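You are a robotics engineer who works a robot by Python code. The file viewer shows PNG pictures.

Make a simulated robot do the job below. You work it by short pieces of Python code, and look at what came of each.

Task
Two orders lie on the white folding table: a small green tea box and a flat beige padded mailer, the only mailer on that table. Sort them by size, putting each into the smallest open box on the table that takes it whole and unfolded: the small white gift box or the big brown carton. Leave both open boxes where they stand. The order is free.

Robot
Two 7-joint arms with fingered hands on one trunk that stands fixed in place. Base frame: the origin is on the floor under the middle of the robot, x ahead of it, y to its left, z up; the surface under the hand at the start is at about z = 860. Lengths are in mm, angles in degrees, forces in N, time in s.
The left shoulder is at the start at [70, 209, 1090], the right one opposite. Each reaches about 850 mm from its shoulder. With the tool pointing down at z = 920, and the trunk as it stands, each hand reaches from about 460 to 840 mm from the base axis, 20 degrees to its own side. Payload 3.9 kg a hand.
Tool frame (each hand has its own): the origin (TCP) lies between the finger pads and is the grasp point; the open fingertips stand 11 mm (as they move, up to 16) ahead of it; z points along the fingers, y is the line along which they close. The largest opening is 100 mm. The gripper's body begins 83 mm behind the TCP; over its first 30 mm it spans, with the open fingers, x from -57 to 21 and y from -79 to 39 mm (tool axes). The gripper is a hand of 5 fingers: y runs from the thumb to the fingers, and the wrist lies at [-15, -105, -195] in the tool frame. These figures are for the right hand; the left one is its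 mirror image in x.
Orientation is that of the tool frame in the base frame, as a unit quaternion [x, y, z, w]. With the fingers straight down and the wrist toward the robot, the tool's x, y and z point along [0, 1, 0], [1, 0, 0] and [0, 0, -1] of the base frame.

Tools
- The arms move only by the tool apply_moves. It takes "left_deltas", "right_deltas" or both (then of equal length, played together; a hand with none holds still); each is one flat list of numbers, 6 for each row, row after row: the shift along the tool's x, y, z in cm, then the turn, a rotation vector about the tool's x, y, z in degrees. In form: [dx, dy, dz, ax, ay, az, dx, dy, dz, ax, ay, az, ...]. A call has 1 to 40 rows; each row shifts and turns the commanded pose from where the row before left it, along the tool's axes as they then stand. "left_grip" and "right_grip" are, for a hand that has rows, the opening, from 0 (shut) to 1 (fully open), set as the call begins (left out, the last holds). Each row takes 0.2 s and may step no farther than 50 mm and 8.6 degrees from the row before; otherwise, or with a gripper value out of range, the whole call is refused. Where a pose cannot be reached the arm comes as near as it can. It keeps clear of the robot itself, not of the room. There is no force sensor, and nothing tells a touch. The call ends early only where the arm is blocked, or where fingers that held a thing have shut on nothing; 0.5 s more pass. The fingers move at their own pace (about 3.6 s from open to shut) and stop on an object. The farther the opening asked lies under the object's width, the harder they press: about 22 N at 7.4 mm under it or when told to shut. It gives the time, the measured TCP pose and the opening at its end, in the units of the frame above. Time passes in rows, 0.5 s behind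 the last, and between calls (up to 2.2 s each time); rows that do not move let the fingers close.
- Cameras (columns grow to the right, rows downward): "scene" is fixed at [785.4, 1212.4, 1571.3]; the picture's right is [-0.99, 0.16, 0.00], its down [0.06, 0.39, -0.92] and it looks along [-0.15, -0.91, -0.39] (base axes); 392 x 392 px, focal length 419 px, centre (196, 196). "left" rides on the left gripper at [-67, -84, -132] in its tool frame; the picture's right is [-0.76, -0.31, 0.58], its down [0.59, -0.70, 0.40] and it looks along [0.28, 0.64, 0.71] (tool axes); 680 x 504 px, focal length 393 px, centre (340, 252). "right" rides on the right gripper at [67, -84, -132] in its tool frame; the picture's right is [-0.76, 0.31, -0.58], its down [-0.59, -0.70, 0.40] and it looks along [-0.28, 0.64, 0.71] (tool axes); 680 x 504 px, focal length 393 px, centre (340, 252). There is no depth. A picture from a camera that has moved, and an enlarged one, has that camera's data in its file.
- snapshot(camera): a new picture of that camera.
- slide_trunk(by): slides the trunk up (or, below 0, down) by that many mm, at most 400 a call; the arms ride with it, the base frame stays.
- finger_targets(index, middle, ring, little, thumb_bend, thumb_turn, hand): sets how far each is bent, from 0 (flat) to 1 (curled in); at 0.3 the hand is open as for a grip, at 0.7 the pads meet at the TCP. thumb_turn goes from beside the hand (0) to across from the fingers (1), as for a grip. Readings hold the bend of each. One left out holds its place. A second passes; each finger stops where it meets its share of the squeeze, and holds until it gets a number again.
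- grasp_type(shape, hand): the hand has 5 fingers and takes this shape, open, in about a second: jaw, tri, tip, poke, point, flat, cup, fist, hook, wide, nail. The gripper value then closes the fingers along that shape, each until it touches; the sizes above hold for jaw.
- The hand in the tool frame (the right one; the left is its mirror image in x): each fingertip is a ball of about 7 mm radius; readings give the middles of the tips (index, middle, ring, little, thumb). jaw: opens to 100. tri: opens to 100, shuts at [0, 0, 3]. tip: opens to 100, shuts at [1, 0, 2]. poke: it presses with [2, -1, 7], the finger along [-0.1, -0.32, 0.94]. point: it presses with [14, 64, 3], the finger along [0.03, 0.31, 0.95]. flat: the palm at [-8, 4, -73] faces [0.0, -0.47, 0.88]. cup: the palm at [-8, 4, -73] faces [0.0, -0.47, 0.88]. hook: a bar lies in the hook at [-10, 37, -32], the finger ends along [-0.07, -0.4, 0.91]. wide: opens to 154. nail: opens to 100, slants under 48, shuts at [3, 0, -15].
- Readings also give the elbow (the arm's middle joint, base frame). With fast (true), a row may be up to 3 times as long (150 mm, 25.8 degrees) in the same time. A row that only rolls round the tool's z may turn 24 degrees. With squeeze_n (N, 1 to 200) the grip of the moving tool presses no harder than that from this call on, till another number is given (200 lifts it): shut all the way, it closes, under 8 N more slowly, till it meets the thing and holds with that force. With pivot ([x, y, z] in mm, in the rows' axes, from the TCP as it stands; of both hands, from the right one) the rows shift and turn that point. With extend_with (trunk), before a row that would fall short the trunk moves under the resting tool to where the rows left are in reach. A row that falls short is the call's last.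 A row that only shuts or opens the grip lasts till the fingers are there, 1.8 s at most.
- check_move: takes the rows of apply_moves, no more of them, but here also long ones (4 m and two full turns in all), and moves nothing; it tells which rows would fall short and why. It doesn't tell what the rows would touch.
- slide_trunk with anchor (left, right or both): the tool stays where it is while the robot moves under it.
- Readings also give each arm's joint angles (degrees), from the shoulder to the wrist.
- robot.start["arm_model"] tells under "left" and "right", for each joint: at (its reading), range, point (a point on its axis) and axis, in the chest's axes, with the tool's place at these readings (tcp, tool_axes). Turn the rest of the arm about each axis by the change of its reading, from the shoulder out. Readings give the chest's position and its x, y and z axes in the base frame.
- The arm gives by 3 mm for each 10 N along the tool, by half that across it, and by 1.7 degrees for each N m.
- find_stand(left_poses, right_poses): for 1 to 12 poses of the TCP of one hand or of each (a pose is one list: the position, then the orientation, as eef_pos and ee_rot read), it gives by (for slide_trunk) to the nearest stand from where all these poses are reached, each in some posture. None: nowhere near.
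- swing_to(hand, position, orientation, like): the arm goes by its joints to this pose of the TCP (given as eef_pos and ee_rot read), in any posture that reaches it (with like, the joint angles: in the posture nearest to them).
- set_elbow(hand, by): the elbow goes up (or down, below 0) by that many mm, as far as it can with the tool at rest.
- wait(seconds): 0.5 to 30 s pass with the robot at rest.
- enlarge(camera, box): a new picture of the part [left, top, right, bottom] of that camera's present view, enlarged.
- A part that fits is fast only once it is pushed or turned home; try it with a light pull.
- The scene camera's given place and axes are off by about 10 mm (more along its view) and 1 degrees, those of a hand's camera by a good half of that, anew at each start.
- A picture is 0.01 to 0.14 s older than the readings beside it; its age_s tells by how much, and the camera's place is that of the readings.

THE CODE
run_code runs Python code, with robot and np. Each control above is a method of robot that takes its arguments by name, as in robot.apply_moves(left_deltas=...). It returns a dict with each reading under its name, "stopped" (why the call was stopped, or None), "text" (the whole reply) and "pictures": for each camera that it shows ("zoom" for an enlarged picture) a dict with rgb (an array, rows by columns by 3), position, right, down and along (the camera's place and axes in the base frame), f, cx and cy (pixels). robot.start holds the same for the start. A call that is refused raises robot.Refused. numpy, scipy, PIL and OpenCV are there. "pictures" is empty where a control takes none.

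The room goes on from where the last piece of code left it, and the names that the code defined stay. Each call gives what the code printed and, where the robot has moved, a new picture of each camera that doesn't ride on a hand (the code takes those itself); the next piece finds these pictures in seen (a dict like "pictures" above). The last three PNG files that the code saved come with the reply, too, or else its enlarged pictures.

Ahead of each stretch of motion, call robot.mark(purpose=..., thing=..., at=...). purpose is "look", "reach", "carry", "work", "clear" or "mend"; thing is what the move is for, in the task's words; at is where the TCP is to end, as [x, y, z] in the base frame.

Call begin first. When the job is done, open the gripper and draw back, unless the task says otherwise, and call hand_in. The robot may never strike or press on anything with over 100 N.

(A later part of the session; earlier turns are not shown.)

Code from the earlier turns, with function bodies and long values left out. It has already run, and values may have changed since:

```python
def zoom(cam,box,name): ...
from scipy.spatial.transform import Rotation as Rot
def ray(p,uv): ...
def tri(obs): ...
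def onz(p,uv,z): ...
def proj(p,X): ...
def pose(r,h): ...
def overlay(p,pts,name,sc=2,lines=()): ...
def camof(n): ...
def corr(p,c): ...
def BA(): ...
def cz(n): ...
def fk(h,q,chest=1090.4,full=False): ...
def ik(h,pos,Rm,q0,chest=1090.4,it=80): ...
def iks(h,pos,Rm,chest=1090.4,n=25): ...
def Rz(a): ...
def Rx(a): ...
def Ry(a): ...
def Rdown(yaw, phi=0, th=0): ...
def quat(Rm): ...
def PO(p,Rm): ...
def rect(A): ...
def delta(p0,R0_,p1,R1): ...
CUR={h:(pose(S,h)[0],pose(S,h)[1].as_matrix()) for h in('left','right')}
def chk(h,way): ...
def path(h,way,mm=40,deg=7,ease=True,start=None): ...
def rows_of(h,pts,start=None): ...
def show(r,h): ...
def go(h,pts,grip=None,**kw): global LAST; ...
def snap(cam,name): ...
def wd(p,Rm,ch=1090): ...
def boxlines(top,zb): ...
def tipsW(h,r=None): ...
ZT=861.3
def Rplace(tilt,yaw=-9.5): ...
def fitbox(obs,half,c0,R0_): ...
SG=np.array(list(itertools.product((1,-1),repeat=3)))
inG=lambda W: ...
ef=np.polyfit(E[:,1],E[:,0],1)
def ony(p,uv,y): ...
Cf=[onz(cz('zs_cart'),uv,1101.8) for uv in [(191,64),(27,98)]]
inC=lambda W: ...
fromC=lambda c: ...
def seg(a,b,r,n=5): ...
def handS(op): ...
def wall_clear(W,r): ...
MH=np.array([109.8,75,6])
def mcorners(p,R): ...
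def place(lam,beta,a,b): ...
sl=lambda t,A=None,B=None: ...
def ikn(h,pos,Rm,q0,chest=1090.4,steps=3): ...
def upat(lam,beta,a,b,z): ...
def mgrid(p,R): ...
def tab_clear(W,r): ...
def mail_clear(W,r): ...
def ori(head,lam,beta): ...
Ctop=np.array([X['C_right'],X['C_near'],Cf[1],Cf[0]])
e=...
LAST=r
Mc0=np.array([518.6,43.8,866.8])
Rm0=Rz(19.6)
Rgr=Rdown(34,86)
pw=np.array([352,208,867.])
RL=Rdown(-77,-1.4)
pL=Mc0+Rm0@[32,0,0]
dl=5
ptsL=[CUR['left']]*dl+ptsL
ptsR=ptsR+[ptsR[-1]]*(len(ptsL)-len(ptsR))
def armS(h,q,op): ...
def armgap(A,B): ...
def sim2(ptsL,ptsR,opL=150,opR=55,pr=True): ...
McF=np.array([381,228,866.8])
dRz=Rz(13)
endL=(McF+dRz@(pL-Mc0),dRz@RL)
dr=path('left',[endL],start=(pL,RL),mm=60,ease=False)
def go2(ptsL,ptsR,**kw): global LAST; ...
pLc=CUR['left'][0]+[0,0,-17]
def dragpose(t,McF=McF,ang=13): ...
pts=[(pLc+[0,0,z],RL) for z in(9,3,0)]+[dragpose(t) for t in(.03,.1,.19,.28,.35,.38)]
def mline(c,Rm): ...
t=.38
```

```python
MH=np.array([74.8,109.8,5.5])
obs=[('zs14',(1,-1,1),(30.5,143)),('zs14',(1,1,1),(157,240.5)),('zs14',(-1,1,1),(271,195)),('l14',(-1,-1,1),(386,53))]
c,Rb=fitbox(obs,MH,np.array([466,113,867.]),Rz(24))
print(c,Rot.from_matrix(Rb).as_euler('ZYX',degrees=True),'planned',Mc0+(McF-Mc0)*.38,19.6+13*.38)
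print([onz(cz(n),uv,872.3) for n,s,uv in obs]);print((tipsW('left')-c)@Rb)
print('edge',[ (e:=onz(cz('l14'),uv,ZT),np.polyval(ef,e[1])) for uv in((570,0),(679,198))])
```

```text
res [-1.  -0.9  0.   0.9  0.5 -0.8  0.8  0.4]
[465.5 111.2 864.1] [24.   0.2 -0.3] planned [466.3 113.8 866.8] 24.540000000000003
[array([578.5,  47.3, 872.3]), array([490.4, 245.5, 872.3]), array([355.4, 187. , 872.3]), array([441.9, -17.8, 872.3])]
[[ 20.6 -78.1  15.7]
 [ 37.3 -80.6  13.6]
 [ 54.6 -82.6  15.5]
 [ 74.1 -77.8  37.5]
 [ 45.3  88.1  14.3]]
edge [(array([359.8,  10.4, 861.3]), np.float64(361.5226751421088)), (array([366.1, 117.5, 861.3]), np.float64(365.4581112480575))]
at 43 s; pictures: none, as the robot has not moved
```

```python
McF2=np.array([377.5,228,866.8])
pts=path('left',[dragpose(1,McF2,14)],mm=22)
pg=CUR['right'][0]+[4.5,-2,-3.2]
ptsR=[(CUR['right'][0]+(pg-CUR['right'][0])*min(1,(i+1)/4),Rgr) for i in range(len(pts))]
r=go2(pts,ptsR);print(tipsW('left'),tipsW('right'))
zoom('scene',[225,225,345,335],'zs15');overlay(cz('zs15'),[],'zs15',2,mline(McF2,Rz(33.6)));snap('left','l15');snap('right','r15')
```

```text
t 45.1 stopped None pos [407.1 247.1 862.3] err [ 2.9  1.4 -0. ] [-0.2  0.   0. ]
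 width 153.7 bend [0.1, 0.13, 0.1, 0.0, 0.0, 1.0] tips [[-5.9, 83.1, -20.0], [12.4, 82.3, -15.5], [28.4, 84.0, -19.7], [47.3, 76.5, -41.5], [0.0, -85.4, -13.8]] 
 q [108.1, 95.4, 67.0, 127.1, -55.1, -67.0, -19.3] elbow [73.4, 498.0, 1077.0] chest [0.2, 0.3, 1088.7]
t 45.1 stopped None pos [355.8 206.3 864.3] err [-0.7  0.3  0.5] [ 0.1  0.1 -0.2]
 width 56.5 bend [0.47, 0.5, 0.49, 0.49, 0.49, 1.0] tips [[6.1, 34.0, 5.7], [-11.3, 32.8, 3.3], [-27.1, 34.2, 0.3], [-43.0, 35.0, -12.4], [0.4, -33.9, 3.2]] 
 q [43.0, 11.1, 70.4, 100.4, -118.8, 97.2, -97.8] elbow [263.0, -235.0, 875.4] chest [0.2, 0.3, 1088.7]
[[439.7 170.  880.6]
 [455.6 179.1 876.1]
 [470.7 184.8 880.3]
 [484.3 199.6 902.3]
 [368.5 322.9 877.8]] [[359.1 216.  897.8]
 [366.8 200.2 896.8]
 [373.2 185.5 898.5]
 [371.7 165.3 900.2]
 [356.3 207.  830.3]]
zs15 (392, 392, 3) 1367.4 -94.7 -78.4
at 45 s; pictures: scene, zs15.png, l15.png, r15.png
```

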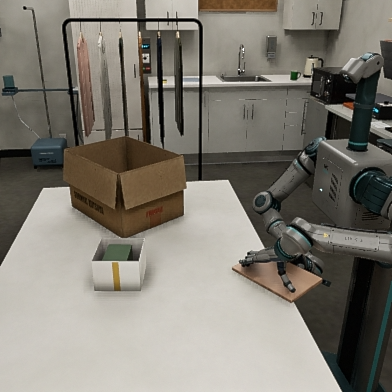

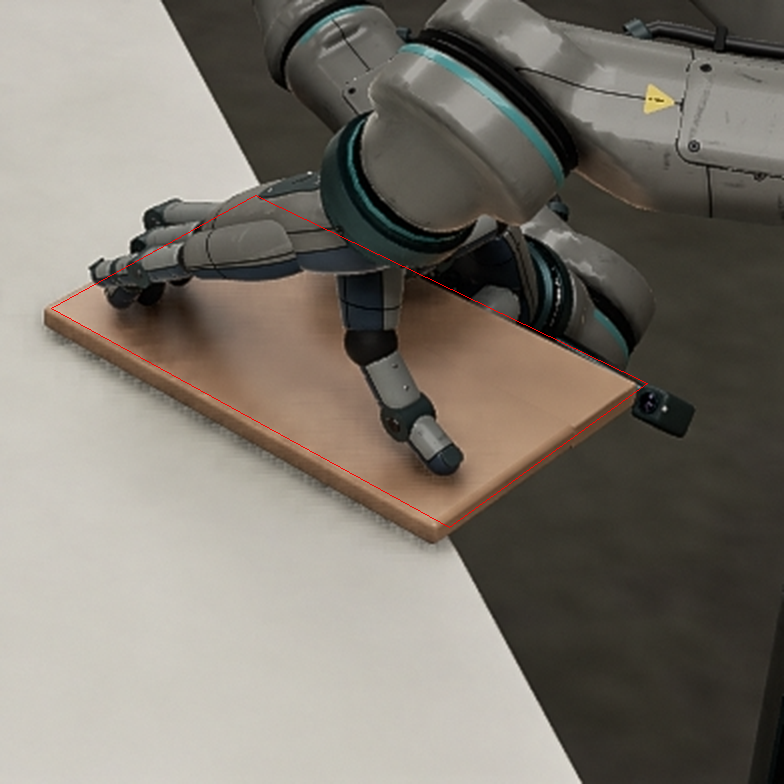

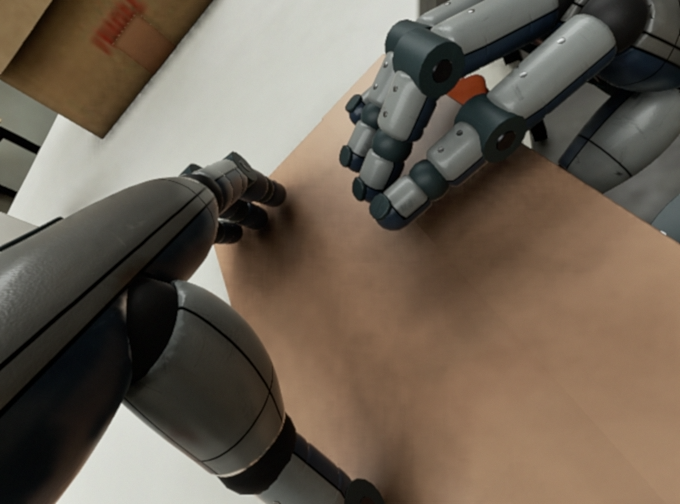

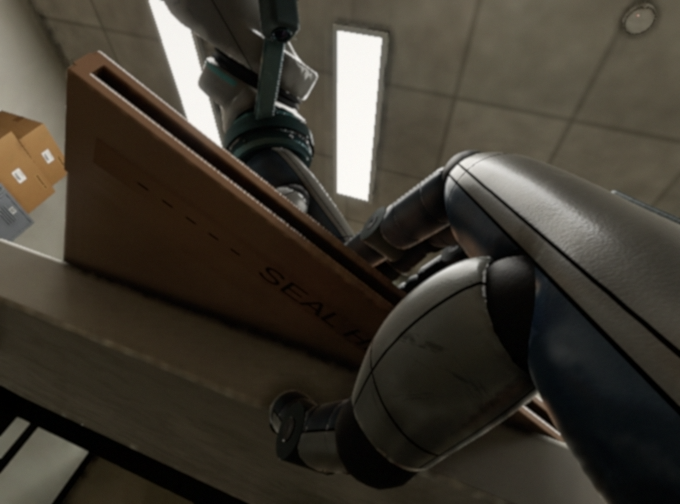

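```python
robot.mark(purpose='mend',thing='beige padded mailer',at=[356,206,864])
r=go('right',[CUR['right']]*2,grip=0.0,squeeze_n=14);print(tipsW('right'))
snap('left','l16');snap('right','r16');zoom('left',[300,90,560,330],'zl16')
```

```text
t 48.3 stopped None pos [355.8 206.5 864.3] err [-0.7  0.5  0.5] [ 0.2  0.1 -0.4]
 width 7.8 bend [0.67, 0.66, 0.67, 0.69, 0.68, 1.0] tips [[6.4, 12.7, 3.1], [-10.8, 12.0, 2.9], [-27.4, 12.4, 0.1], [-43.4, 10.2, -11.1], [-0.2, -8.9, 2.2]] 
 q [43.1, 11.2, 70.3, 100.5, -118.8, 97.1, -97.9] elbow [260.3, -240.0, 871.9] chest [0.2, 0.4, 1088.8]
[[355.5 214.1 876.7]
 [364.9 199.7 876.1]
 [372.  184.5 876.8]
 [371.6 164.8 875.6]
 [357.2 207.1 855.3]]
zl16 (504, 680, 3) 824.8 151.0 340.2
at 48 s; pictures: scene, l16.png, r16.png, zl16.png
```

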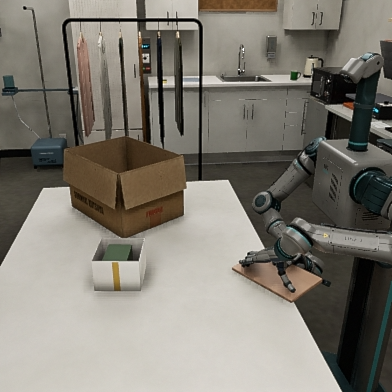

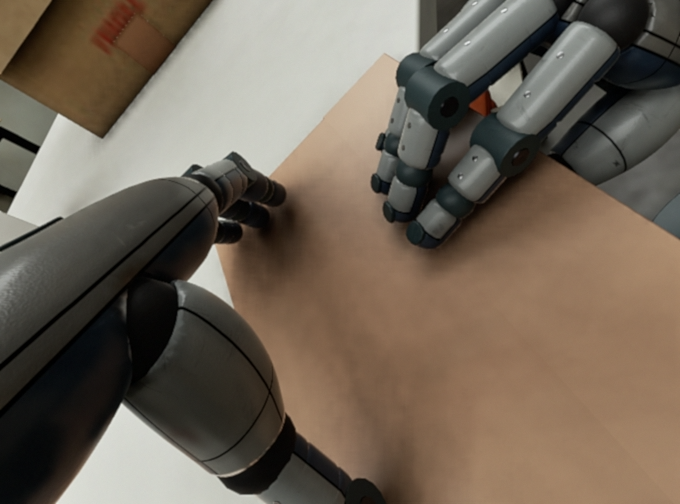

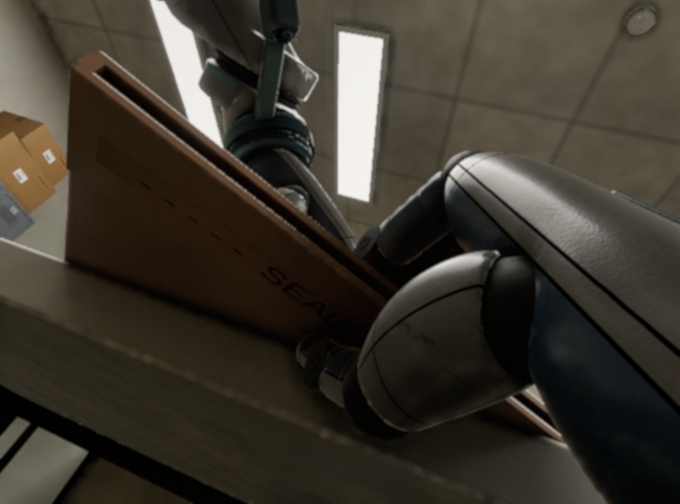

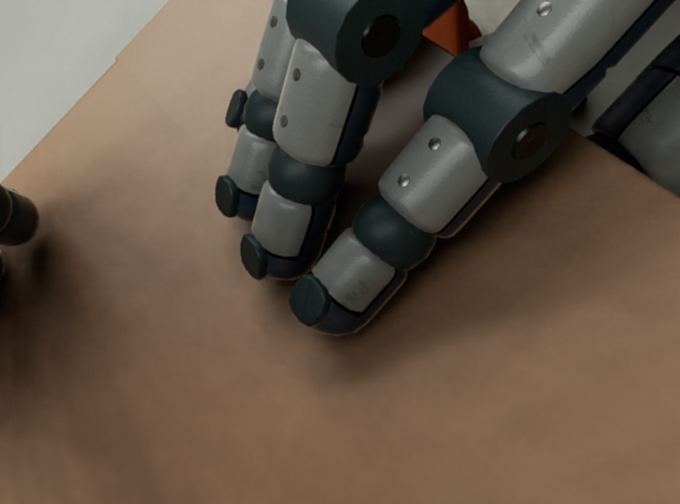

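```python
zoom('scene',[225,225,345,335],'zs16')
obs=[('zs15',(1,-1,1),(22,154.5)),('zs15',(1,1,1),(217,264.5)),('zs15',(-1,1,1),(319,193)),('l16',(-1,-1,1),(386,53)),('r16',(-1,1,1),(100,51)),('r16',(-1,1,-1),(71,67))]
c,Rb=fitbox(obs,MH,np.array([380,229,867.]),Rz(33));print(c,Rot.from_matrix(Rb).as_euler('ZYX',degrees=True))
print((tipsW('right')-c)@Rb)
p_,R_=pose(LAST,'right');R_=R_.as_matrix();relR=R_.T@Rb;relp=R_.T@(c-p_);print(relp)
H=handS(35)
def put(head,lam,a,b,dz=0,beta=0):
    R=ori(head,lam,beta);p=fromC([a,b,0]);p[2]=ZT+4.5+dz-mcorners(p,R)[:,2].min();return p,R
out=[]
for head in(-56,-35,-11,10,33):
  for lam in(0,8,16):
    best=None
    for a in range(80,190,10):
      for b in range(80,200,10):
        p,R=put(head,lam,a,b);w=p+R@[-15,-105,-195];d=np.linalg.norm(w-[70,-208.7,1130])
        if d>612:continue
        el=(w+[70,-208.7,1090])/2+[0,0,.7*np.sqrt(314**2-(d/2)**2)]
        A=np.vstack([np.c_[p+H[:,:3]@R.T,H[:,3]],seg(w,el,45,12)])
        cl=min(wall_clear(A[:,:3],A[:,3]).min(),wall_clear(mgrid(p,R),6).min())
        if best is None or cl>best[0]:best=(round(cl),a,b,round(d),inC(w))
    print(head,lam,best)
```

```text
zs16 (392, 392, 3) 1367.4 -94.7 -78.4
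res [-0.   0.9 -0.  -0.8  0.2 -2.9 -0.4 -0.7 -0.9  0.6 -1.7  0.9]
[380.9 225.8 866.2] [32.6  1.2  0.8]
[[-27.9   4.    9.9]
 [-27.7 -13.2   9.6]
 [-30.  -29.9  10.5]
 [-40.9 -46.2   9.2]
 [-29.7  -3.1 -11.5]]
[ 1.9  4.2 31.4]
-56 0 (-1, 90, 140, 609, array([  67. ,   45.9, 1171.8]))
-56 8 (-1, 90, 140, 593, array([  66.8,   19. , 1156.1]))
-56 16 (-5, 90, 190, 606, array([  66.6,   44.5, 1134.8]))
-35 0 (6, 120, 130, 610, array([  64.8,   50.3, 1171.8]))
-35 8 (13, 130, 160, 612, array([  65. ,   55.3, 1156.1]))
-35 16 (-2, 120, 170, 588, array([  46. ,   42.5, 1134.8]))
-11 0 (14, 110, 150, 611, array([  27.2,   99.7, 1171.8]))
-11 8 (9, 130, 170, 611, array([  28. ,  100.8, 1156.1]))
-11 16 (-5, 160, 160, 603, array([  40.5,   73.6, 1134.8]))
10 0 (8, 110, 130, 610, array([  14.7,  112.7, 1171.8]))
10 8 (4, 140, 130, 606, array([  20. ,  102. , 1156.1]))
10 16 (-9, 170, 130, 605, array([  27.5,   92.2, 1134.8]))
33 0 (-5, 100, 90, 602, array([   5.5,  111.3, 1171.8]))
33 8 (-5, 130, 90, 604, array([   8.6,  111.1, 1156.1]))
33 16 (-11, 170, 80, 608, array([  24.1,  100.9, 1134.8]))
at 48 s; pictures: zs16.png
```

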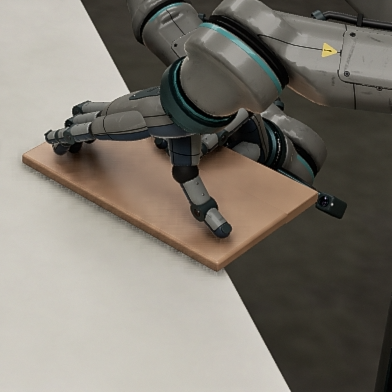

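```python
pL0,RL0=CUR['left'];pR0,RR0=CUR['right']
ptsL=path('left',[(pL0+[0,8,35],RL0),([405,400,990],Rdown(-55,0)),([400,560,1040],Rdown(-40,0))],mm=40)
lift=path('right',[(pR0+[1,0,32],RR0),(pR0+[34,-8,105],Rz(-3)@RR0)],mm=25)
ptsR=[CUR['right']]*(len(ptsL)-len(lift)+1)+lift;ptsL=ptsL+[ptsL[-1]]
sim2(ptsL,ptsR,opR=12)
for (a,A),(b,B) in zip(ptsL,ptsR):
    W=np.array(a)+np.array(LAST['left_fingertips'])@A.T
    cc=(W-(b+B@relp))@(B@relR);print(round((np.linalg.norm(np.maximum(0,np.abs(cc)-MH),axis=1)-7).min()),end=' ')
pp,Rp=put(-24,6,124,152,beta=4)
def C3(a,b,z):return fromC([a,b,z])
carry=[([480,120,1130],Rdown(18,82)),([620,-70,1245],Rdown(-3,68)),(C3(108,115,1245),ori(-20,48,3)),(C3(122,148,1130),ori(-24,16,4)),(pp,Rp)]
cp=path('right',carry,start=lift[-1])
q=np.array(LAST['right_joint angles']);print()
for p1,R1 in lift+cp:
    q,e=ikn('right',p1,R1,q,steps=2);A=armS('right',q,12)
    print(p1,q,round(e),fk('right',q,full=True)[2][3],round(wall_clear(mgrid(p1,R1),6).min()),round(wall_clear(A[:-15,:3],A[:-15,3]).min()),round(wall_clear(A[-15:,:3],A[-15:,3]).min()),round(tab_clear(A[:,:3],A[:,3]).min()))
print(len(lift+cp),chk('right',lift+cp)['text'])
```

```text
[404.2 248.  877.1] [356.5 206.  863.8] e 0 0 gap 41 carton 391 267 tabR 1 elbL [  70.8  498.2 1079.3]
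[404.2 257.7 905.1] [356.5 206.  863.8] e 0 0 gap 47 carton 399 267 tabR 1 elbL [  65.9  498.1 1079. ]
[404.3 283.4 931.9] [356.5 206.  863.8] e 0 0 gap 67 carton 422 268 tabR 1 elbL [  54.9  497.6 1075.8]
[404.6 315.  951.8] [356.5 206.  863.8] e 0 0 gap 94 carton 449 269 tabR 1 elbL [  46.   496.8 1072.9]
[404.8 348.6 968.1] [356.5 206.  863.8] e 0 0 gap 121 carton 478 269 tabR 1 elbL [  40.5  496.2 1071.2]
[405.  382.9 982.8] [356.5 206.  863.8] e 0 0 gap 151 carton 508 270 tabR 1 elbL [  38.3  496.  1071. ]
[404.9 417.3 997.2] [356.6 206.  872.6] e 0 0 gap 179 carton 536 268 tabR 0 elbL [  38.3  496.  1072. ]
[ 404.3  452.2 1010.5] [357.2 206.  890.1] e 0 0 gap 206 carton 566 265 tabR 6 elbL [  39.9  496.3 1073.9]
[ 403.1  487.6 1022.3] [359.9 205.6 911.8] e 0 0 gap 224 carton 596 262 tabR 16 elbL [  43.9  496.9 1076.9]
[ 401.7  523.5 1032.2] [367.1 203.8 932.3] e 0 0 gap 220 carton 627 257 tabR 29 elbL [  50.5  497.6 1081.1]
[ 400.5  549.  1037.9] [377.7 201.2 951.3] e 0 0 gap 211 carton 650 252 tabR 28 elbL [  56.7  498.  1084.8]
[ 400.  560. 1040.] [386.5 199.  963.7] e 0 0 gap 207 carton 660 248 tabR 25 elbL [  59.8  498.2 1086.6]
[ 400.  560. 1040.] [390.5 198.  968.8] e 0 0 gap 206 carton 660 246 tabR 25 elbL [  59.7  498.2 1086.7]
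[ 116.3   98.    92.4   78.4  -27.5 -118.8  -12.2] [  48.1   14.4   81.   114.1 -105.2   88.9 -106.4]
13 41 69 91 109 127 138 143 146 158 169 173 171 
[356.6 206.  872.6] [  43.1   11.5   71.2  101.7 -118.3   96.5  -98.3] 0 [ 259.7 -238.5  873.5] 361 413 265 1
[357.2 206.  890.1] [  43.8   12.2   72.5  104.7 -116.4   94.8  -99.8] 0 [ 262.7 -241.8  876.6] 361 412 263 6
[359.9 205.6 911.8] [  44.5   12.7   74.4  108.  -114.1   93.2 -102.2] 0 [ 265.6 -244.1  879.7] 358 411 260 16
[367.1 203.8 932.3] [  45.4   13.2   76.5  110.6 -111.3   91.8 -104.2] 0 [ 269.7 -246.3  884. ] 351 407 256 29
[377.7 201.2 951.3] [  46.7   13.8   78.7  112.6 -108.3   90.4 -105.6] 0 [ 274.9 -248.9  889.6] 342 400 251 27
[386.5 199.  963.7] [  47.7   14.2   80.2  113.7 -106.1   89.4 -106.3] 0 [ 278.7 -250.9  894. ] 334 393 248 25
[390.5 198.  968.8] [  48.1   14.4   80.9  114.1 -105.2   88.9 -106.5] 0 [ 280.1 -251.8  895.7] 331 391 246 25
[396.4 194.3 982.4] [  48.7   14.8   82.7  115.8 -102.9   88.3 -108.4] 0 [ 282.4 -253.6  898.7] 323 386 244 24
[ 408.4  185.9 1009.3] [  50.1   15.5   86.1  118.8  -98.2   87.6 -112.2] 0 [ 287.8 -257.   905.6] 306 375 239 23
[ 424.2  173.3 1041.7] [  52.1   16.3   90.4  122.1  -92.2   87.4 -117. ] 0 [ 295.1 -261.2  915.8] 283 359 233 23
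[ 441.   158.5 1072.7] [  54.6   17.3   94.8  124.6  -86.    87.7 -121.5] 0 [ 302.9 -266.1  928. ] 258 339 226 27
[ 459.   141.3 1101.8] [  57.6   18.6   99.   126.3  -79.9   88.5 -125.3] 0 [ 311.  -272.5  942.9] 230 316 219 36
[ 478.4  121.6 1128.1] [  61.    20.3  102.8  127.3  -73.8   89.6 -128.3] 0 [ 318.3 -281.5  960.2] 200 293 214 49
[ 498.4   99.4 1152. ] [  64.7   22.   106.7  127.7  -67.    91.9 -132. ] 0 [ 324.8 -290.3  979.4] 171 269 210 66
[ 517.7   75.3 1174.6] [  68.9   24.4  109.9  127.6  -60.1   94.  -134.5] 0 [ 329.4 -302.2 1001.4] 144 247 204 87
[ 536.7   49.5 1195.4] [  73.5   27.4  112.4  126.8  -53.2   95.4 -135.9] 0 [ 330.7 -316.7 1024.9] 122 228 200 110
[ 556.1   22.1 1213.9] [  78.    30.7  113.9  125.3  -46.3   95.7 -136.3] 0 [ 328.5 -332.4 1047.7] 106 210 196 133
[ 576.    -6.7 1229.3] [  82.2   34.1  114.6  123.2  -39.7   95.1 -136.2] 0 [ 323.1 -347.8 1068.1] 100 195 191 153
[ 596.7  -36.8 1240.3] [  85.8   37.3  114.5  120.5  -33.8   93.7 -135.9] 0 [ 315.8 -361.9 1084.8] 102 178 187 171
[ 618.5  -67.8 1245. ] [  88.7   40.2  113.5  117.3  -28.9   91.9 -135.4] 0 [ 307.9 -373.9 1097.1] 104 154 179 184
[ 640.2  -99.3 1245. ] [  91.5   42.5  112.5  113.5  -22.8   90.1 -135.4] 0 [ 300.5 -383.3 1107.8] 99 132 172 196
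[ 661.3 -131.2 1245. ] [  93.9   44.5  111.3  109.2  -16.9   87.5 -135.6] 0 [ 293.8 -390.8 1116.6] 94 116 161 206
[ 682.2 -163.2 1245. ] [  96.3   45.7  109.9  104.2  -11.4   84.6 -136.4] 0 [ 288.8 -395.4 1124.9] 89 110 153 215
[ 703.3 -195.2 1245. ] [  98.8   46.   108.2   98.2   -6.    82.  -137.9] 0 [ 286.4 -396.5 1133.5] 86 112 145 224
[ 724.8 -226.8 1245. ] [ 101.7   45.   106.    90.6   -0.7   80.  -140.4] 0 [ 287.6 -392.2 1144. ] 80 123 142 234
[ 746.2 -254.2 1245. ] [ 105.5   41.5  103.    80.3    4.8   80.1 -144.6] 0 [ 294.7 -377.8 1159.8] 72 140 146 246
[ 756.7 -262.4 1240.3] [ 109.1   37.5  100.1   71.6   11.9   81.3 -149.2] 0 [ 301.2 -361.  1175.8] 60 142 154 256
[ 764.8 -268.  1222.3] [ 111.    34.3   97.    64.    19.2   82.  -152.8] 0 [ 306.6 -346.5 1185.1] 39 133 154 261
[ 771.5 -272.3 1195.1] [ 111.8   31.1   93.6   56.8   26.2   82.5 -155.9] 0 [ 312.6 -332.1 1189.5] 29 118 146 263
[ 776.5 -275.4 1163.5] [ 111.9   27.6   89.9   49.2   33.4   82.8 -159.1] 0 [ 319.8 -315.8 1190.7] 33 103 133 263
[ 779.5 -277.1 1131.9] [ 111.4   22.9   86.    39.8   41.2   83.3 -163.5] 0 [ 328.6 -293.7 1189.5] 26 90 118 254
[ 781.3 -278.1 1094.1] [ 109.7   22.9   82.4   39.2   46.    81.6 -162.6] 0 [ 332.  -293.8 1180. ] 23 79 96 217
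[ 782.5 -278.8 1055.8] [ 107.5   23.2   79.8   39.3   49.6   79.5 -161.1] 0 [ 335.1 -295.5 1168.5] 23 55 68 180
[ 783.2 -279.2 1017.6] [ 105.    23.2   77.8   38.9   52.6   77.3 -159.9] 0 [ 338.6 -295.4 1155.7] 24 24 40 142
[ 783.5 -279.4  990.8] [ 103.2   22.8   76.1   38.1   55.1   75.5 -159.2] 0 [ 341.1 -294.  1146.7] 25 8 20 116
[ 783.5 -279.4  979.4] [ 102.7   22.5   74.5   37.6   57.    74.4 -158.8] 0 [ 342.1 -292.7 1143.6] 25 4 12 104
36 every row is in reach
right fingertips at the last pose, as now bent (base frame): [[797.0, -278.0, 977.0], [790.0, -294.0, 977.0], [783.0, -309.0, 981.0], [775.0, -322.0, 993.0], [775.0, -276.0, 977.0]]
at 48 s; pictures: scene
```

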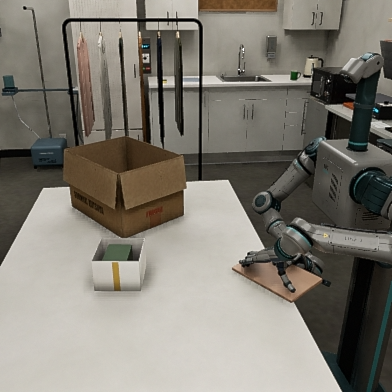

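```python
t=robot.check_move(left_deltas=rows_of('left',ptsL),right_deltas=rows_of('right',ptsR))['text'];print(t.split('\n')[0])
if t.startswith('every'):
    robot.mark(purpose='carry',thing='beige padded mailer',at=[float(round(v)) for v in pp])
    r=go2(ptsL,ptsR)
    p_,R_=pose(r,'right');R_=R_.as_matrix()
    snap('right','r17');zoom('scene',[220,190,350,310],'zs17');overlay(cz('zs17'),[],'zs17',2,mline(p_+R_@relp,R_@relR))
```

```text
every row is in reach
t 51.2 stopped None pos [ 402.4  559.1 1039.2] err [ 2.4 -0.9 -0.8] [-0.2  0.2  0.1]
 width 153.7 bend [0.1, 0.13, 0.1, 0.0, 0.0, 1.0] tips [[-5.9, 83.1, -20.0], [11.2, 83.6, -16.3], [28.4, 84.0, -19.7], [47.3, 76.5, -41.5], [0.0, -85.4, -13.8]] 
 q [120.7, 97.8, 88.4, 78.2, -28.1, -118.8, -12.3] elbow [60.4, 497.0, 1083.1] chest [0.4, 0.6, 1088.8]
t 51.2 stopped None pos [390.5 197.5 970.4] err [ 0.  -0.5  1.6] [ 0.1 -0.2 -0.1]
 width 6.0 bend [0.66, 0.67, 0.68, 0.7, 0.69, 1.0] tips [[6.4, 12.7, 3.1], [-10.8, 12.0, 2.9], [-28.6, 11.1, -0.4], [-42.7, 9.1, -10.9], [1.7, -8.5, 2.7]] 
 q [50.0, 14.3, 79.7, 114.7, -104.5, 90.8, -107.3] elbow [284.4, -254.2, 901.8] chest [0.4, 0.6, 1088.8]
zs17 (392, 392, 3) 1262.2 -72.4 33.2
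at 51 s; pictures: scene, r17.png, zs17.png
```

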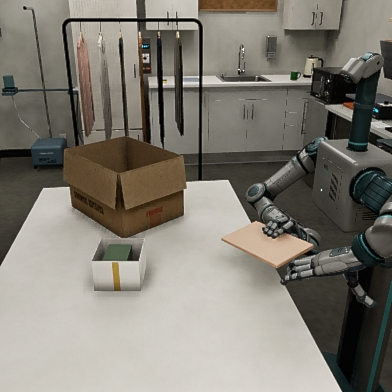

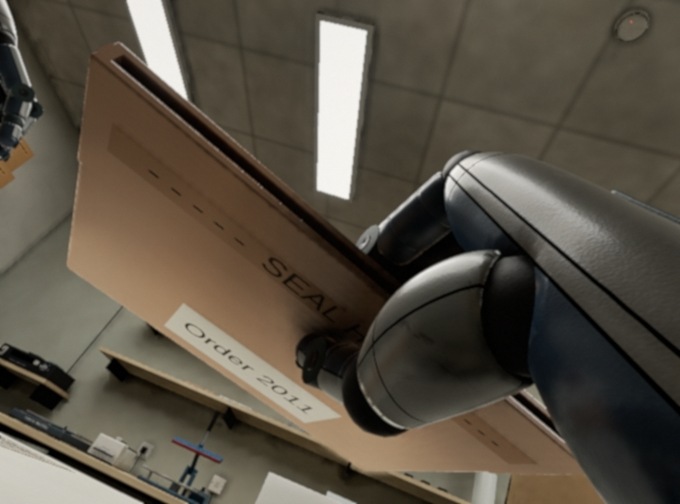

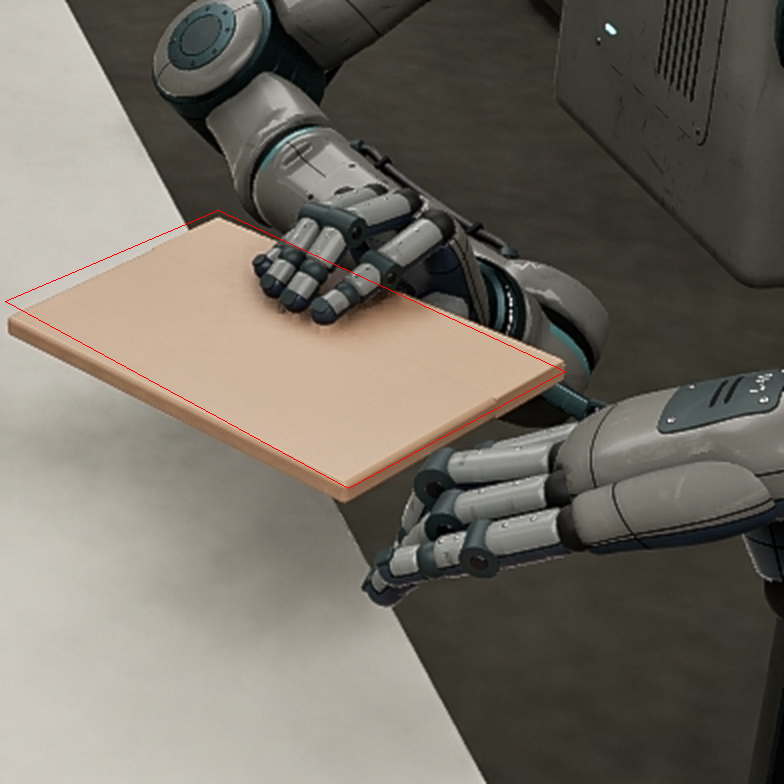

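```python
obs=[('zs17',(1,-1,1),(4,159)),('zs17',(1,1,1),(173,244.5)),('zs17',(-1,1,1),(283,182)),('zs17',(-1,-1,1),(109,108)),('r17',(-1,1,1),(118,41)),('r17',(-1,1,-1),(92,56)),('r17',(1,1,-1),(67,266)),('r17',(1,-1,-1),(360,471))]
c,Rb=fitbox(obs,MH,p_+R_@relp,R_@relR);print(c,Rot.from_matrix(Rb).as_euler('ZYX',degrees=True));print((tipsW('right')-c)@Rb)
relR=R_.T@Rb;relp=R_.T@(c-p_);print(relp)
pts=path('right',[([480,120,1130],Rdown(18,86)),([620,-70,1255],Rdown(-3,78)),(C3(105,105,1265),Rdown(-20,64))],mm=36)
q=np.array(LAST['right_joint angles'])
cl=[]
for p1,R1 in pts:
    q,e=ikn('right',p1,R1,q,steps=2);A=armS('right',q,12);cl.append(round(min(wall_clear(mgrid(p1,R1),6).min(),wall_clear(A[:,:3],A[:,3]).min())))
t=chk('right',pts)['text'];print(cl,t)
if t.startswith('every') and min(cl)>40:
    r=go('right',pts)
    p_,R_=pose(r,'right');R_=R_.as_matrix()
    snap('right','r18');zoom('scene',[70,60,230,200],'zs18');overlay(cz('zs18'),[],'zs18',2,mline(p_+R_@relp,R_@relR))
```

```text
res [-1.2 -0.5 -0.2 -1.6 -0.8 -2.2  0.3  0.6  0.1  0.4 -1.5 -0.3 -1.9  0.2
  0.6  0. ]
[416.4 214.1 970.5] [29.2  3.2  3.8]
[[-27.5   5.3  10.5]
 [-27.2 -11.9  11. ]
 [-30.  -29.8  11.4]
 [-40.2 -44.3  10.6]
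 [-28.1  -0.9 -10.3]]
[ 1.   2.3 30.7]
[239, 235, 229, 224, 219, 215, 189, 164, 142, 125, 113, 109, 113, 120, 125, 126, 124, 122, 123, 116, 112, 111] every row is in reach
right fingertips at the last pose, as now bent (base frame): [[751.0, -247.0, 1274.0], [745.0, -263.0, 1274.0], [737.0, -278.0, 1275.0], [721.0, -289.0, 1278.0], [741.0, -249.0, 1256.0]]
t 56.0 stopped None pos [ 740.8 -249.2 1264.6] err [-0.9  1.5 -0.4] [ 0.2  0.1 -0.2]
 width 6.0 bend [0.66, 0.67, 0.68, 0.7, 0.69, 1.0] tips [[6.4, 12.7, 3.1], [-10.8, 12.0, 2.9], [-28.6, 11.1, -0.4], [-43.1, 9.7, -12.1], [-0.3, -9.0, 3.4]] 
 q [87.2, 42.0, 120.7, 89.7, -22.2, 75.6, -138.1] elbow [299.8, -382.3, 1096.6] chest [-0.1, 0.6, 1092.5]
zs18 (392, 392, 3) 1025.5 308.7 357.7
at 56 s; pictures: scene, r18.png, zs18.png
```

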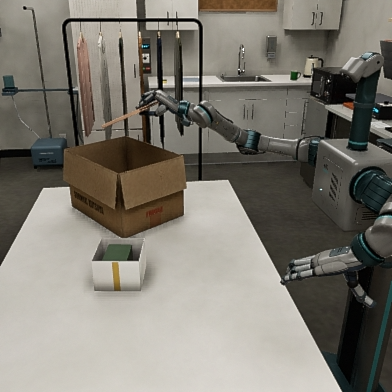

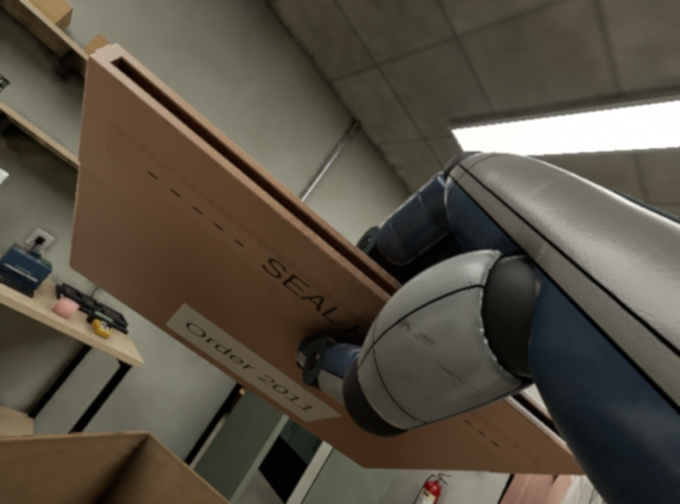

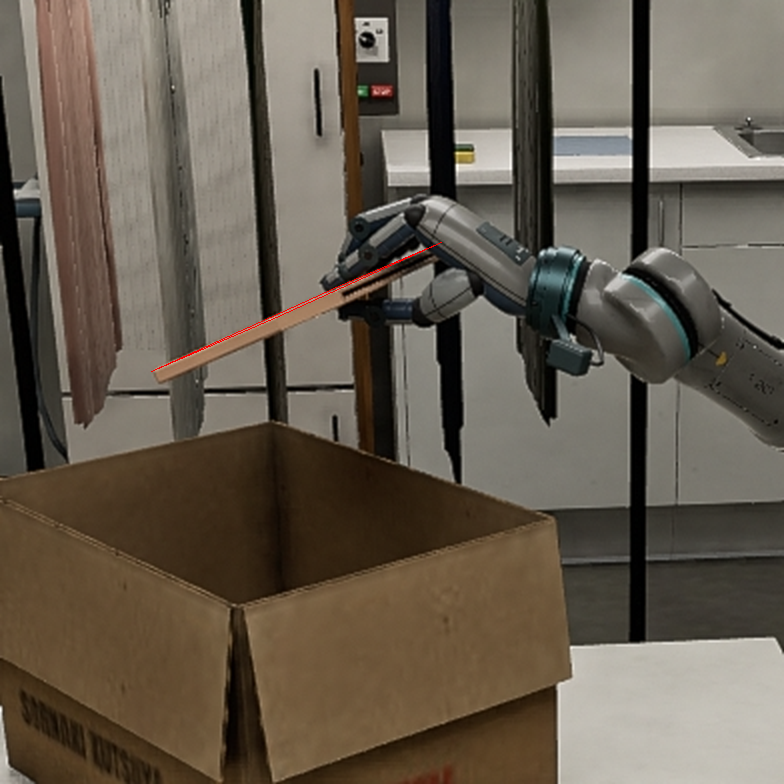

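```python
handS0=handS
def handS(op):
    A=handS0(op);A=A[A[:,3]!=24]
    return np.vstack([A,[[69,-88,-137,14],[73,-99,-148,14],[62,-110,-160,8]]])
H=handS(40)
res=[]
for head in(-40,-32,-24,-16,-8):
  for lam in(2,6):
   for beta in(-6,0,6):
    best=None
    for a in range(100,160,6):
      for b in range(120,190,6):
        p,R=put(head,lam,a,b,beta=beta);w=p+R@[-15,-105,-195];d=np.linalg.norm(w-[70,-208.7,1090])
        if d>612:continue
        el=(w+[70,-208.7,1090])/2+[0,-50,15]
        A=np.vstack([np.c_[p+H[:,:3]@R.T,H[:,3]],seg(w,el,42,14)])
        c1=wall_clear(A[:,:3],A[:,3]);c2=wall_clear(mgrid(p,R),6).min()
        cl=min(c1.min(),c2)
        if best is None or cl>best[0]:best=(round(float(cl),1),head,lam,beta,a,b,round(d),round(c1[:-14].min()),round(c1[-14:].min()),round(c2),round(p[2]))
    if best:res.append(best)
for x in sorted(res,reverse=True)[:14]:print(x)
print(proj(cz('r18'),Cf[1]))
```

```text
(21.9, -24, 2, -6, 136, 138, 607, 24, 22, 26, 982)
(21.5, -16, 2, -6, 142, 132, 610, 21, 22, 30, 982)
(20.7, -8, 2, -6, 142, 126, 611, 21, 23, 28, 982)
(20.6, -16, 6, 6, 118, 174, 612, 21, 21, 26, 982)
(18.5, -32, 2, -6, 130, 132, 598, 19, 21, 18, 982)
(18.4, -8, 6, 6, 124, 168, 612, 18, 21, 43, 982)
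(18.0, -8, 2, 6, 112, 156, 610, 18, 29, 27, 982)
(16.6, -16, 2, 0, 124, 150, 610, 17, 17, 32, 971)
(16.2, -24, 2, 0, 118, 156, 609, 18, 16, 17, 971)
(15.4, -8, 6, -6, 154, 132, 611, 16, 15, 24, 982)
(15.4, -16, 6, -6, 148, 144, 609, 19, 15, 19, 982)
(15.4, -24, 6, -6, 136, 162, 608, 16, 15, 22, 982)
(15.3, -16, 2, 6, 112, 156, 610, 16, 27, 15, 982)
(15.0, -32, 6, -6, 130, 144, 593, 16, 15, 18, 982)
[148.3 432.2]
at 56 s; pictures: none, as the robot has not moved
```

```python
pp,Rp=put(-20,3,136,142,beta=-4)
pts=path('right',[(C3(118,122,1225),ori(-20,36,-2)),(C3(131,137,1120),ori(-20,13,-4)),(pp+[-1,0,40],Rp)],mm=36)
q=np.array(LAST['right_joint angles']);cl=[]
for p1,R1 in pts+[(pp,Rp)]:
    q,e=ikn('right',p1,R1,q,steps=1);A=armS('right',q,12);cl.append(min(wall_clear(mgrid(p1,R1),6).min(),wall_clear(A[:,:3],A[:,3]).min()))
    print(p1,q,round(e),fk('right',q,full=True)[2][3],round(wall_clear(mgrid(p1,R1),6).min()),round(wall_clear(A[:-15,:3],A[:-15,3]).min()),round(wall_clear(A[-15:,:3],A[-15:,3]).min()))
t=chk('right',pts+[(pp,Rp)])['text'];print(t)
if t.startswith('every') and min(cl[:-1])>18:
    robot.mark(purpose='carry',thing='beige padded mailer',at=[float(round(v)) for v in pp])
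    r=go('right',pts)
    p_,R_=pose(r,'right');R_=R_.as_matrix()
    snap('right','r19');overlay(cz('r19'),[],'r19',1,mline(p_+R_@relp,R_@relR));zoom('scene',[90,100,230,220],'zs19');overlay(cz('zs19'),[p_+R_@[-15,-105,-195]],'zs19',2,boxlines(Ctop,ZT)[::3])
```

```text
[ 743.3 -251.3 1264.6] [  89.7   42.   119.    88.   -18.    75.8 -139.3] 0 [ 301.8 -382.  1103.8] 116 128 113
[ 746.6 -252.6 1261.3] [  92.9   41.5  117.5   85.3  -10.6   76.5 -142.8] 0 [ 302.2 -380.  1116. ] 105 142 125
[ 750.9 -254.1 1253.5] [  96.1   40.6  116.    81.4   -2.1   77.5 -147.2] 0 [ 303.5 -375.9 1128.4] 87 147 135
[ 755.5 -255.6 1242.6] [  98.8   39.4  114.4   76.8    5.8   78.4 -151.6] 0 [ 305.3 -370.5 1139.3] 68 143 143
[ 760.3 -257.2 1229.7] [ 101.2   37.7  112.7   71.4   13.4   79.2 -156.2] 0 [ 308.  -363.1 1149.1] 50 137 148
[ 765.5 -258.8 1212.5] [ 103.    35.5  110.9   65.2   19.9   80.4 -160.1] 0 [ 312.  -353.3 1157.1] 32 128 149
[ 771.7 -260.5 1184.1] [ 103.4   33.4  109.    59.2   25.7   81.1 -162.9] 0 [ 316.9 -343.8 1159.1] 23 114 139
[ 777.2 -262.  1151.3] [ 103.    31.2  107.2   53.1   31.2   81.4 -165.7] 0 [ 322.5 -333.5 1158. ] 24 101 124
[ 781.2 -263.  1118.4] [ 102.6   28.2  105.4   45.8   36.7   81.8 -169.2] 0 [ 329.2 -319.8 1156.5] 27 94 108
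[ 783.9 -263.7 1085.2] [ 101.1   27.3  103.5   43.    40.1   80.7 -169.8] 0 [ 333.  -315.2 1148.9] 29 80 86
[ 786.  -264.2 1051.9] [  99.4   26.   101.7   39.7   43.6   79.5 -170.6] 0 [ 337.1 -308.9 1140.8] 30 59 63
[ 786.8 -264.4 1028.6] [  98.4   24.9   99.9   37.    46.6   78.4 -171.3] 0 [ 340.  -303.5 1135.5] 32 48 47
[ 787.  -264.4 1018.6] [  98.3   24.4   98.    35.8   49.1   77.6 -171.4] 0 [ 341.  -301.1 1134.4] 33 44 40
[ 788.  -264.4  978.6] [  95.    26.8   96.    40.    50.3   73.3 -166.8] 0 [ 339.2 -312.3 1117.3] 32 19 9
every row is in reach
right fingertips at the last pose, as now bent (base frame): [[801.0, -261.0, 976.0], [797.0, -278.0, 975.0], [791.0, -294.0, 976.0], [784.0, -309.0, 987.0], [780.0, -261.0, 975.0]]
t 59.1 stopped None pos [ 787.1 -264.  1016.2] err [ 0.1  0.4 -2.4] [-0.3 -0.2  0. ]
 width 5.6 bend [0.66, 0.67, 0.68, 0.7, 0.69, 1.0] tips [[6.4, 12.7, 3.1], [-10.8, 12.0, 2.9], [-27.0, 11.7, 0.3], [-43.1, 9.7, -12.1], [-0.3, -9.0, 3.4]] 
 q [96.3, 24.3, 103.7, 36.4, 43.3, 79.1, -172.1] elbow [343.6, -301.7, 1127.7] chest [-0.1, -0.3, 1090.0]
zs19 (392, 392, 3) 1172.0 296.8 296.8
at 59 s; pictures: scene, r19.png, zs19.png
```

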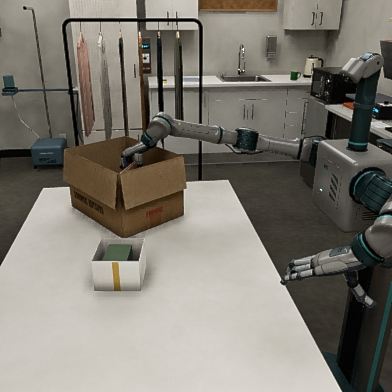

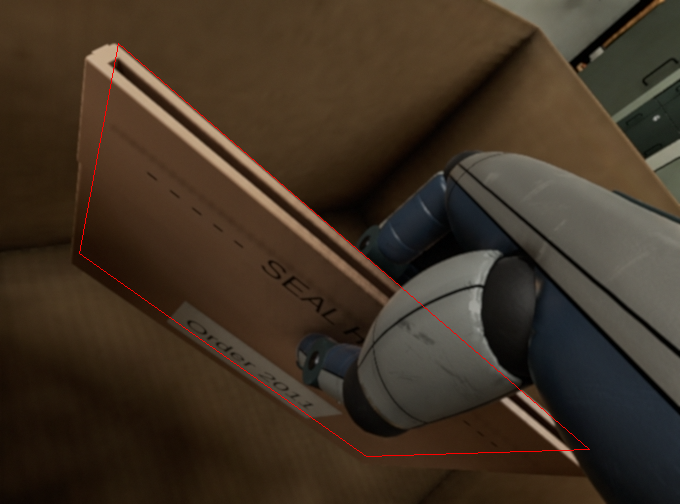

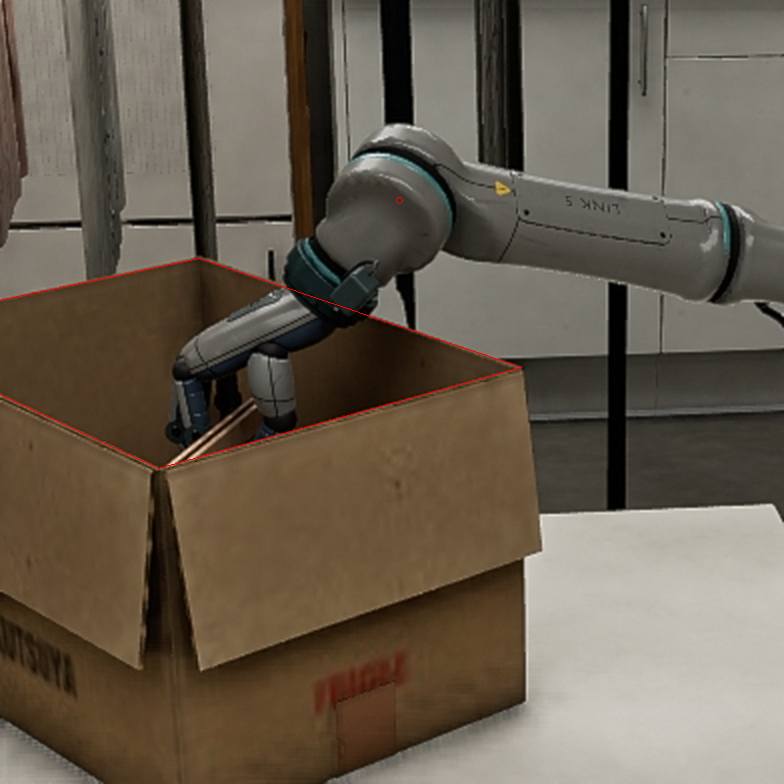

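```python
pp,Rp=put(-20,7,141,149,beta=-4);pp=pp+[0,0,1.5]
pts=path('right',[(pp,Rp)],mm=20)
q=np.array(LAST['right_joint angles'])
for p1,R1 in pts:
    q,e=ikn('right',p1,R1,q,steps=0);A=armS('right',q,50)
    print(p1,q,round(e),round(wall_clear(mgrid(p1,R1),6).min()),hc:=round(wall_clear(A[:-15,:3],A[:-15,3]).min()),round(wall_clear(A[-15:,:3],A[-15:,3]).min()))
t=chk('right',pts)['text'];print(t)
print('forearm underside',[ony(cz('zs19'),np.array(uv)/2,y) for uv,y in(((480,263),-250),((520,261),-255),((600,277),-265),((400,276),-235))])
if t.startswith('every') and hc>=12:
    r=go('right',pts)
    p_,R_=pose(r,'right');R_=R_.as_matrix();print('low corner',mcorners(p_,R_)[:,2].min())
    snap('right','r20');overlay(cz('r20'),[],'r20',1,mline(p_+R_@relp,R_@relR));zoom('scene',[90,100,230,220],'zs20');overlay(cz('zs20'),[],'zs20',2,boxlines(Ctop,ZT)[::3])
```

```text
[ 788.1 -264.8 1013.7] [  95.7   24.8  103.8   37.    43.3   78.5 -171.6] 0 32 42 34
[ 790.3 -265.6 1004. ] [  94.4   25.9  103.9   39.2   42.7   76.7 -169.5] 0 29 35 25
[ 793.2 -266.5  991.8] [  92.7   27.1  104.    41.6   41.9   74.3 -167.1] 0 26 25 13
[ 795.1 -267.2  983.3] [  91.5   27.8  104.    42.9   41.2   72.7 -165.5] 0 24 17 5
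[ 796.  -267.5  979.6] [  91.1   28.1  104.1   43.4   41.    72.  -164.8] 0 23 13 1
every row is in reach
right fingertips at the last pose, as now bent (base frame): [[809.0, -264.0, 978.0], [805.0, -281.0, 977.0], [799.0, -296.0, 978.0], [792.0, -312.0, 988.0], [788.0, -265.0, 975.0]]
forearm underside [array([ 618.7, -250. , 1164.5]), array([ 591.9, -255. , 1163.4]), array([ 537.3, -265. , 1147.5]), array([ 672. , -235. , 1162.4])]
t 60.4 stopped None pos [ 797.7 -268.1  979.8] err [ 1.7 -0.6  0.2] [-0.1 -0.2  0.1]
 width 5.6 bend [0.66, 0.67, 0.68, 0.7, 0.69, 1.0] tips [[6.4, 12.7, 3.1], [-10.8, 12.0, 2.9], [-27.0, 11.7, 0.3], [-43.1, 9.7, -12.1], [-0.3, -9.0, 3.4]] 
 q [91.4, 27.7, 103.5, 42.6, 41.6, 71.6, -165.0] elbow [337.1, -318.3, 1104.8] chest [-0.1, -0.3, 1090.0]
low corner 867.7154096317586
zs20 (392, 392, 3) 1172.0 296.8 296.8
at 60 s; pictures: scene, r20.png, zs20.png
```

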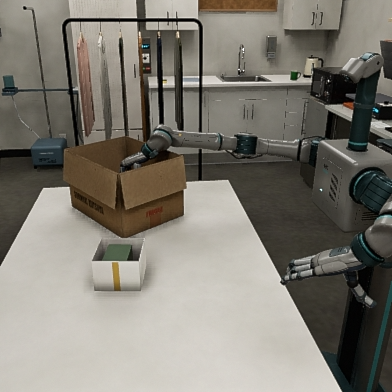

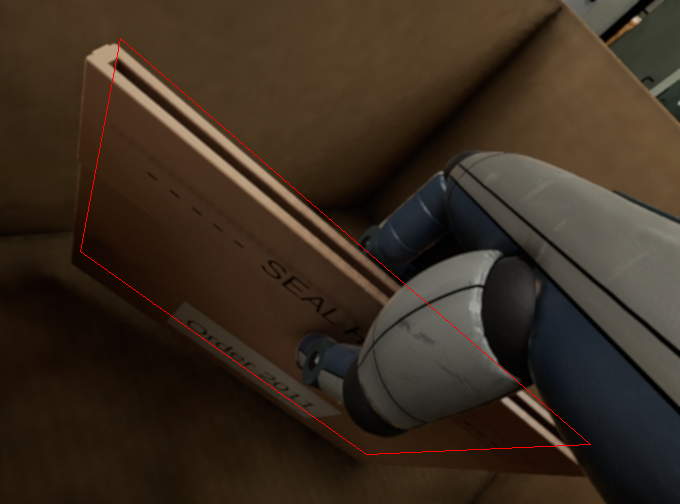

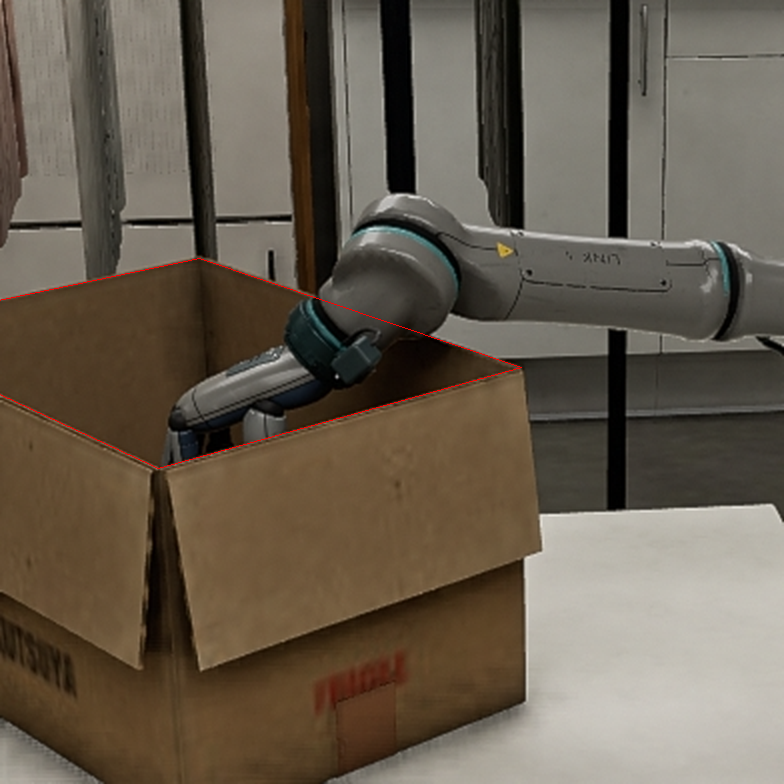

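```python
robot.mark(purpose='clear',thing='beige padded mailer',at=[600,-250,1270])
r=go('right',[CUR['right']],grip=0.8,squeeze_n=200)
snap('right','r21');zoom('scene',[55,110,200,245],'zs21');overlay(cz('zs21'),[],'zs21',2,boxlines(Ctop,ZT)[::3])
```

```text
t 61.9 stopped None pos [ 798.2 -267.7  981. ] err [ 2.2 -0.2  1.4] [ 0.1 -0.   0.1]
 width 79.6 bend [0.38, 0.38, 0.38, 0.39, 0.39, 0.99] tips [[6.8, 47.4, 3.2], [-11.7, 47.0, 4.2], [-26.9, 47.3, -0.1], [-43.3, 46.6, -17.1], [-0.1, -47.1, 2.3]] 
 q [91.4, 27.7, 103.5, 42.6, 41.6, 71.6, -165.0] elbow [338.9, -316.0, 1105.7] chest [-0.2, -0.2, 1090.0]
zs21 (392, 392, 3) 1131.6 381.2 246.0
at 62 s; pictures: scene, r21.png, zs21.png
```

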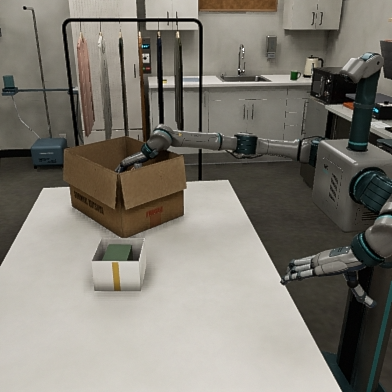

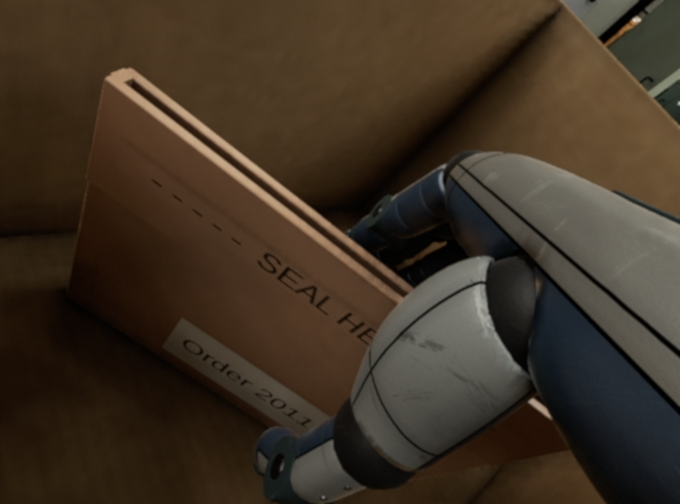

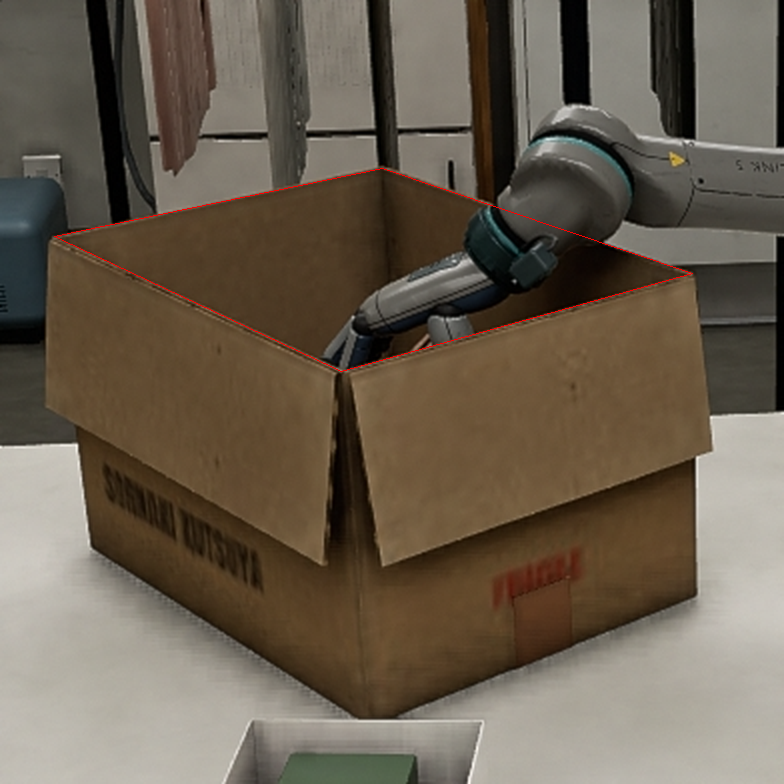

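```python
snap('right','r22')
p_,R_=pose(LAST,'right');R_=R_.as_matrix()
obs=[('r21',(-1,1,1),(133,68)),('r21',(-1,1,-1),(106,77)),('r21',(1,1,-1),(67,292))]
a=onz(cz('r21'),(67,292),866);b=onz(cz('r21'),(106,77),1015);print(inC(a),inC(b))
zoom('scene',[100,140,170,195],'zs22')
```

```text
[234.   86.9 866. ] [ 234.9   86.2 1015. ]
zs22 (392, 392, 3) 2344.1 537.6 355.6
at 62 s; pictures: r22.png, zs22.png
```

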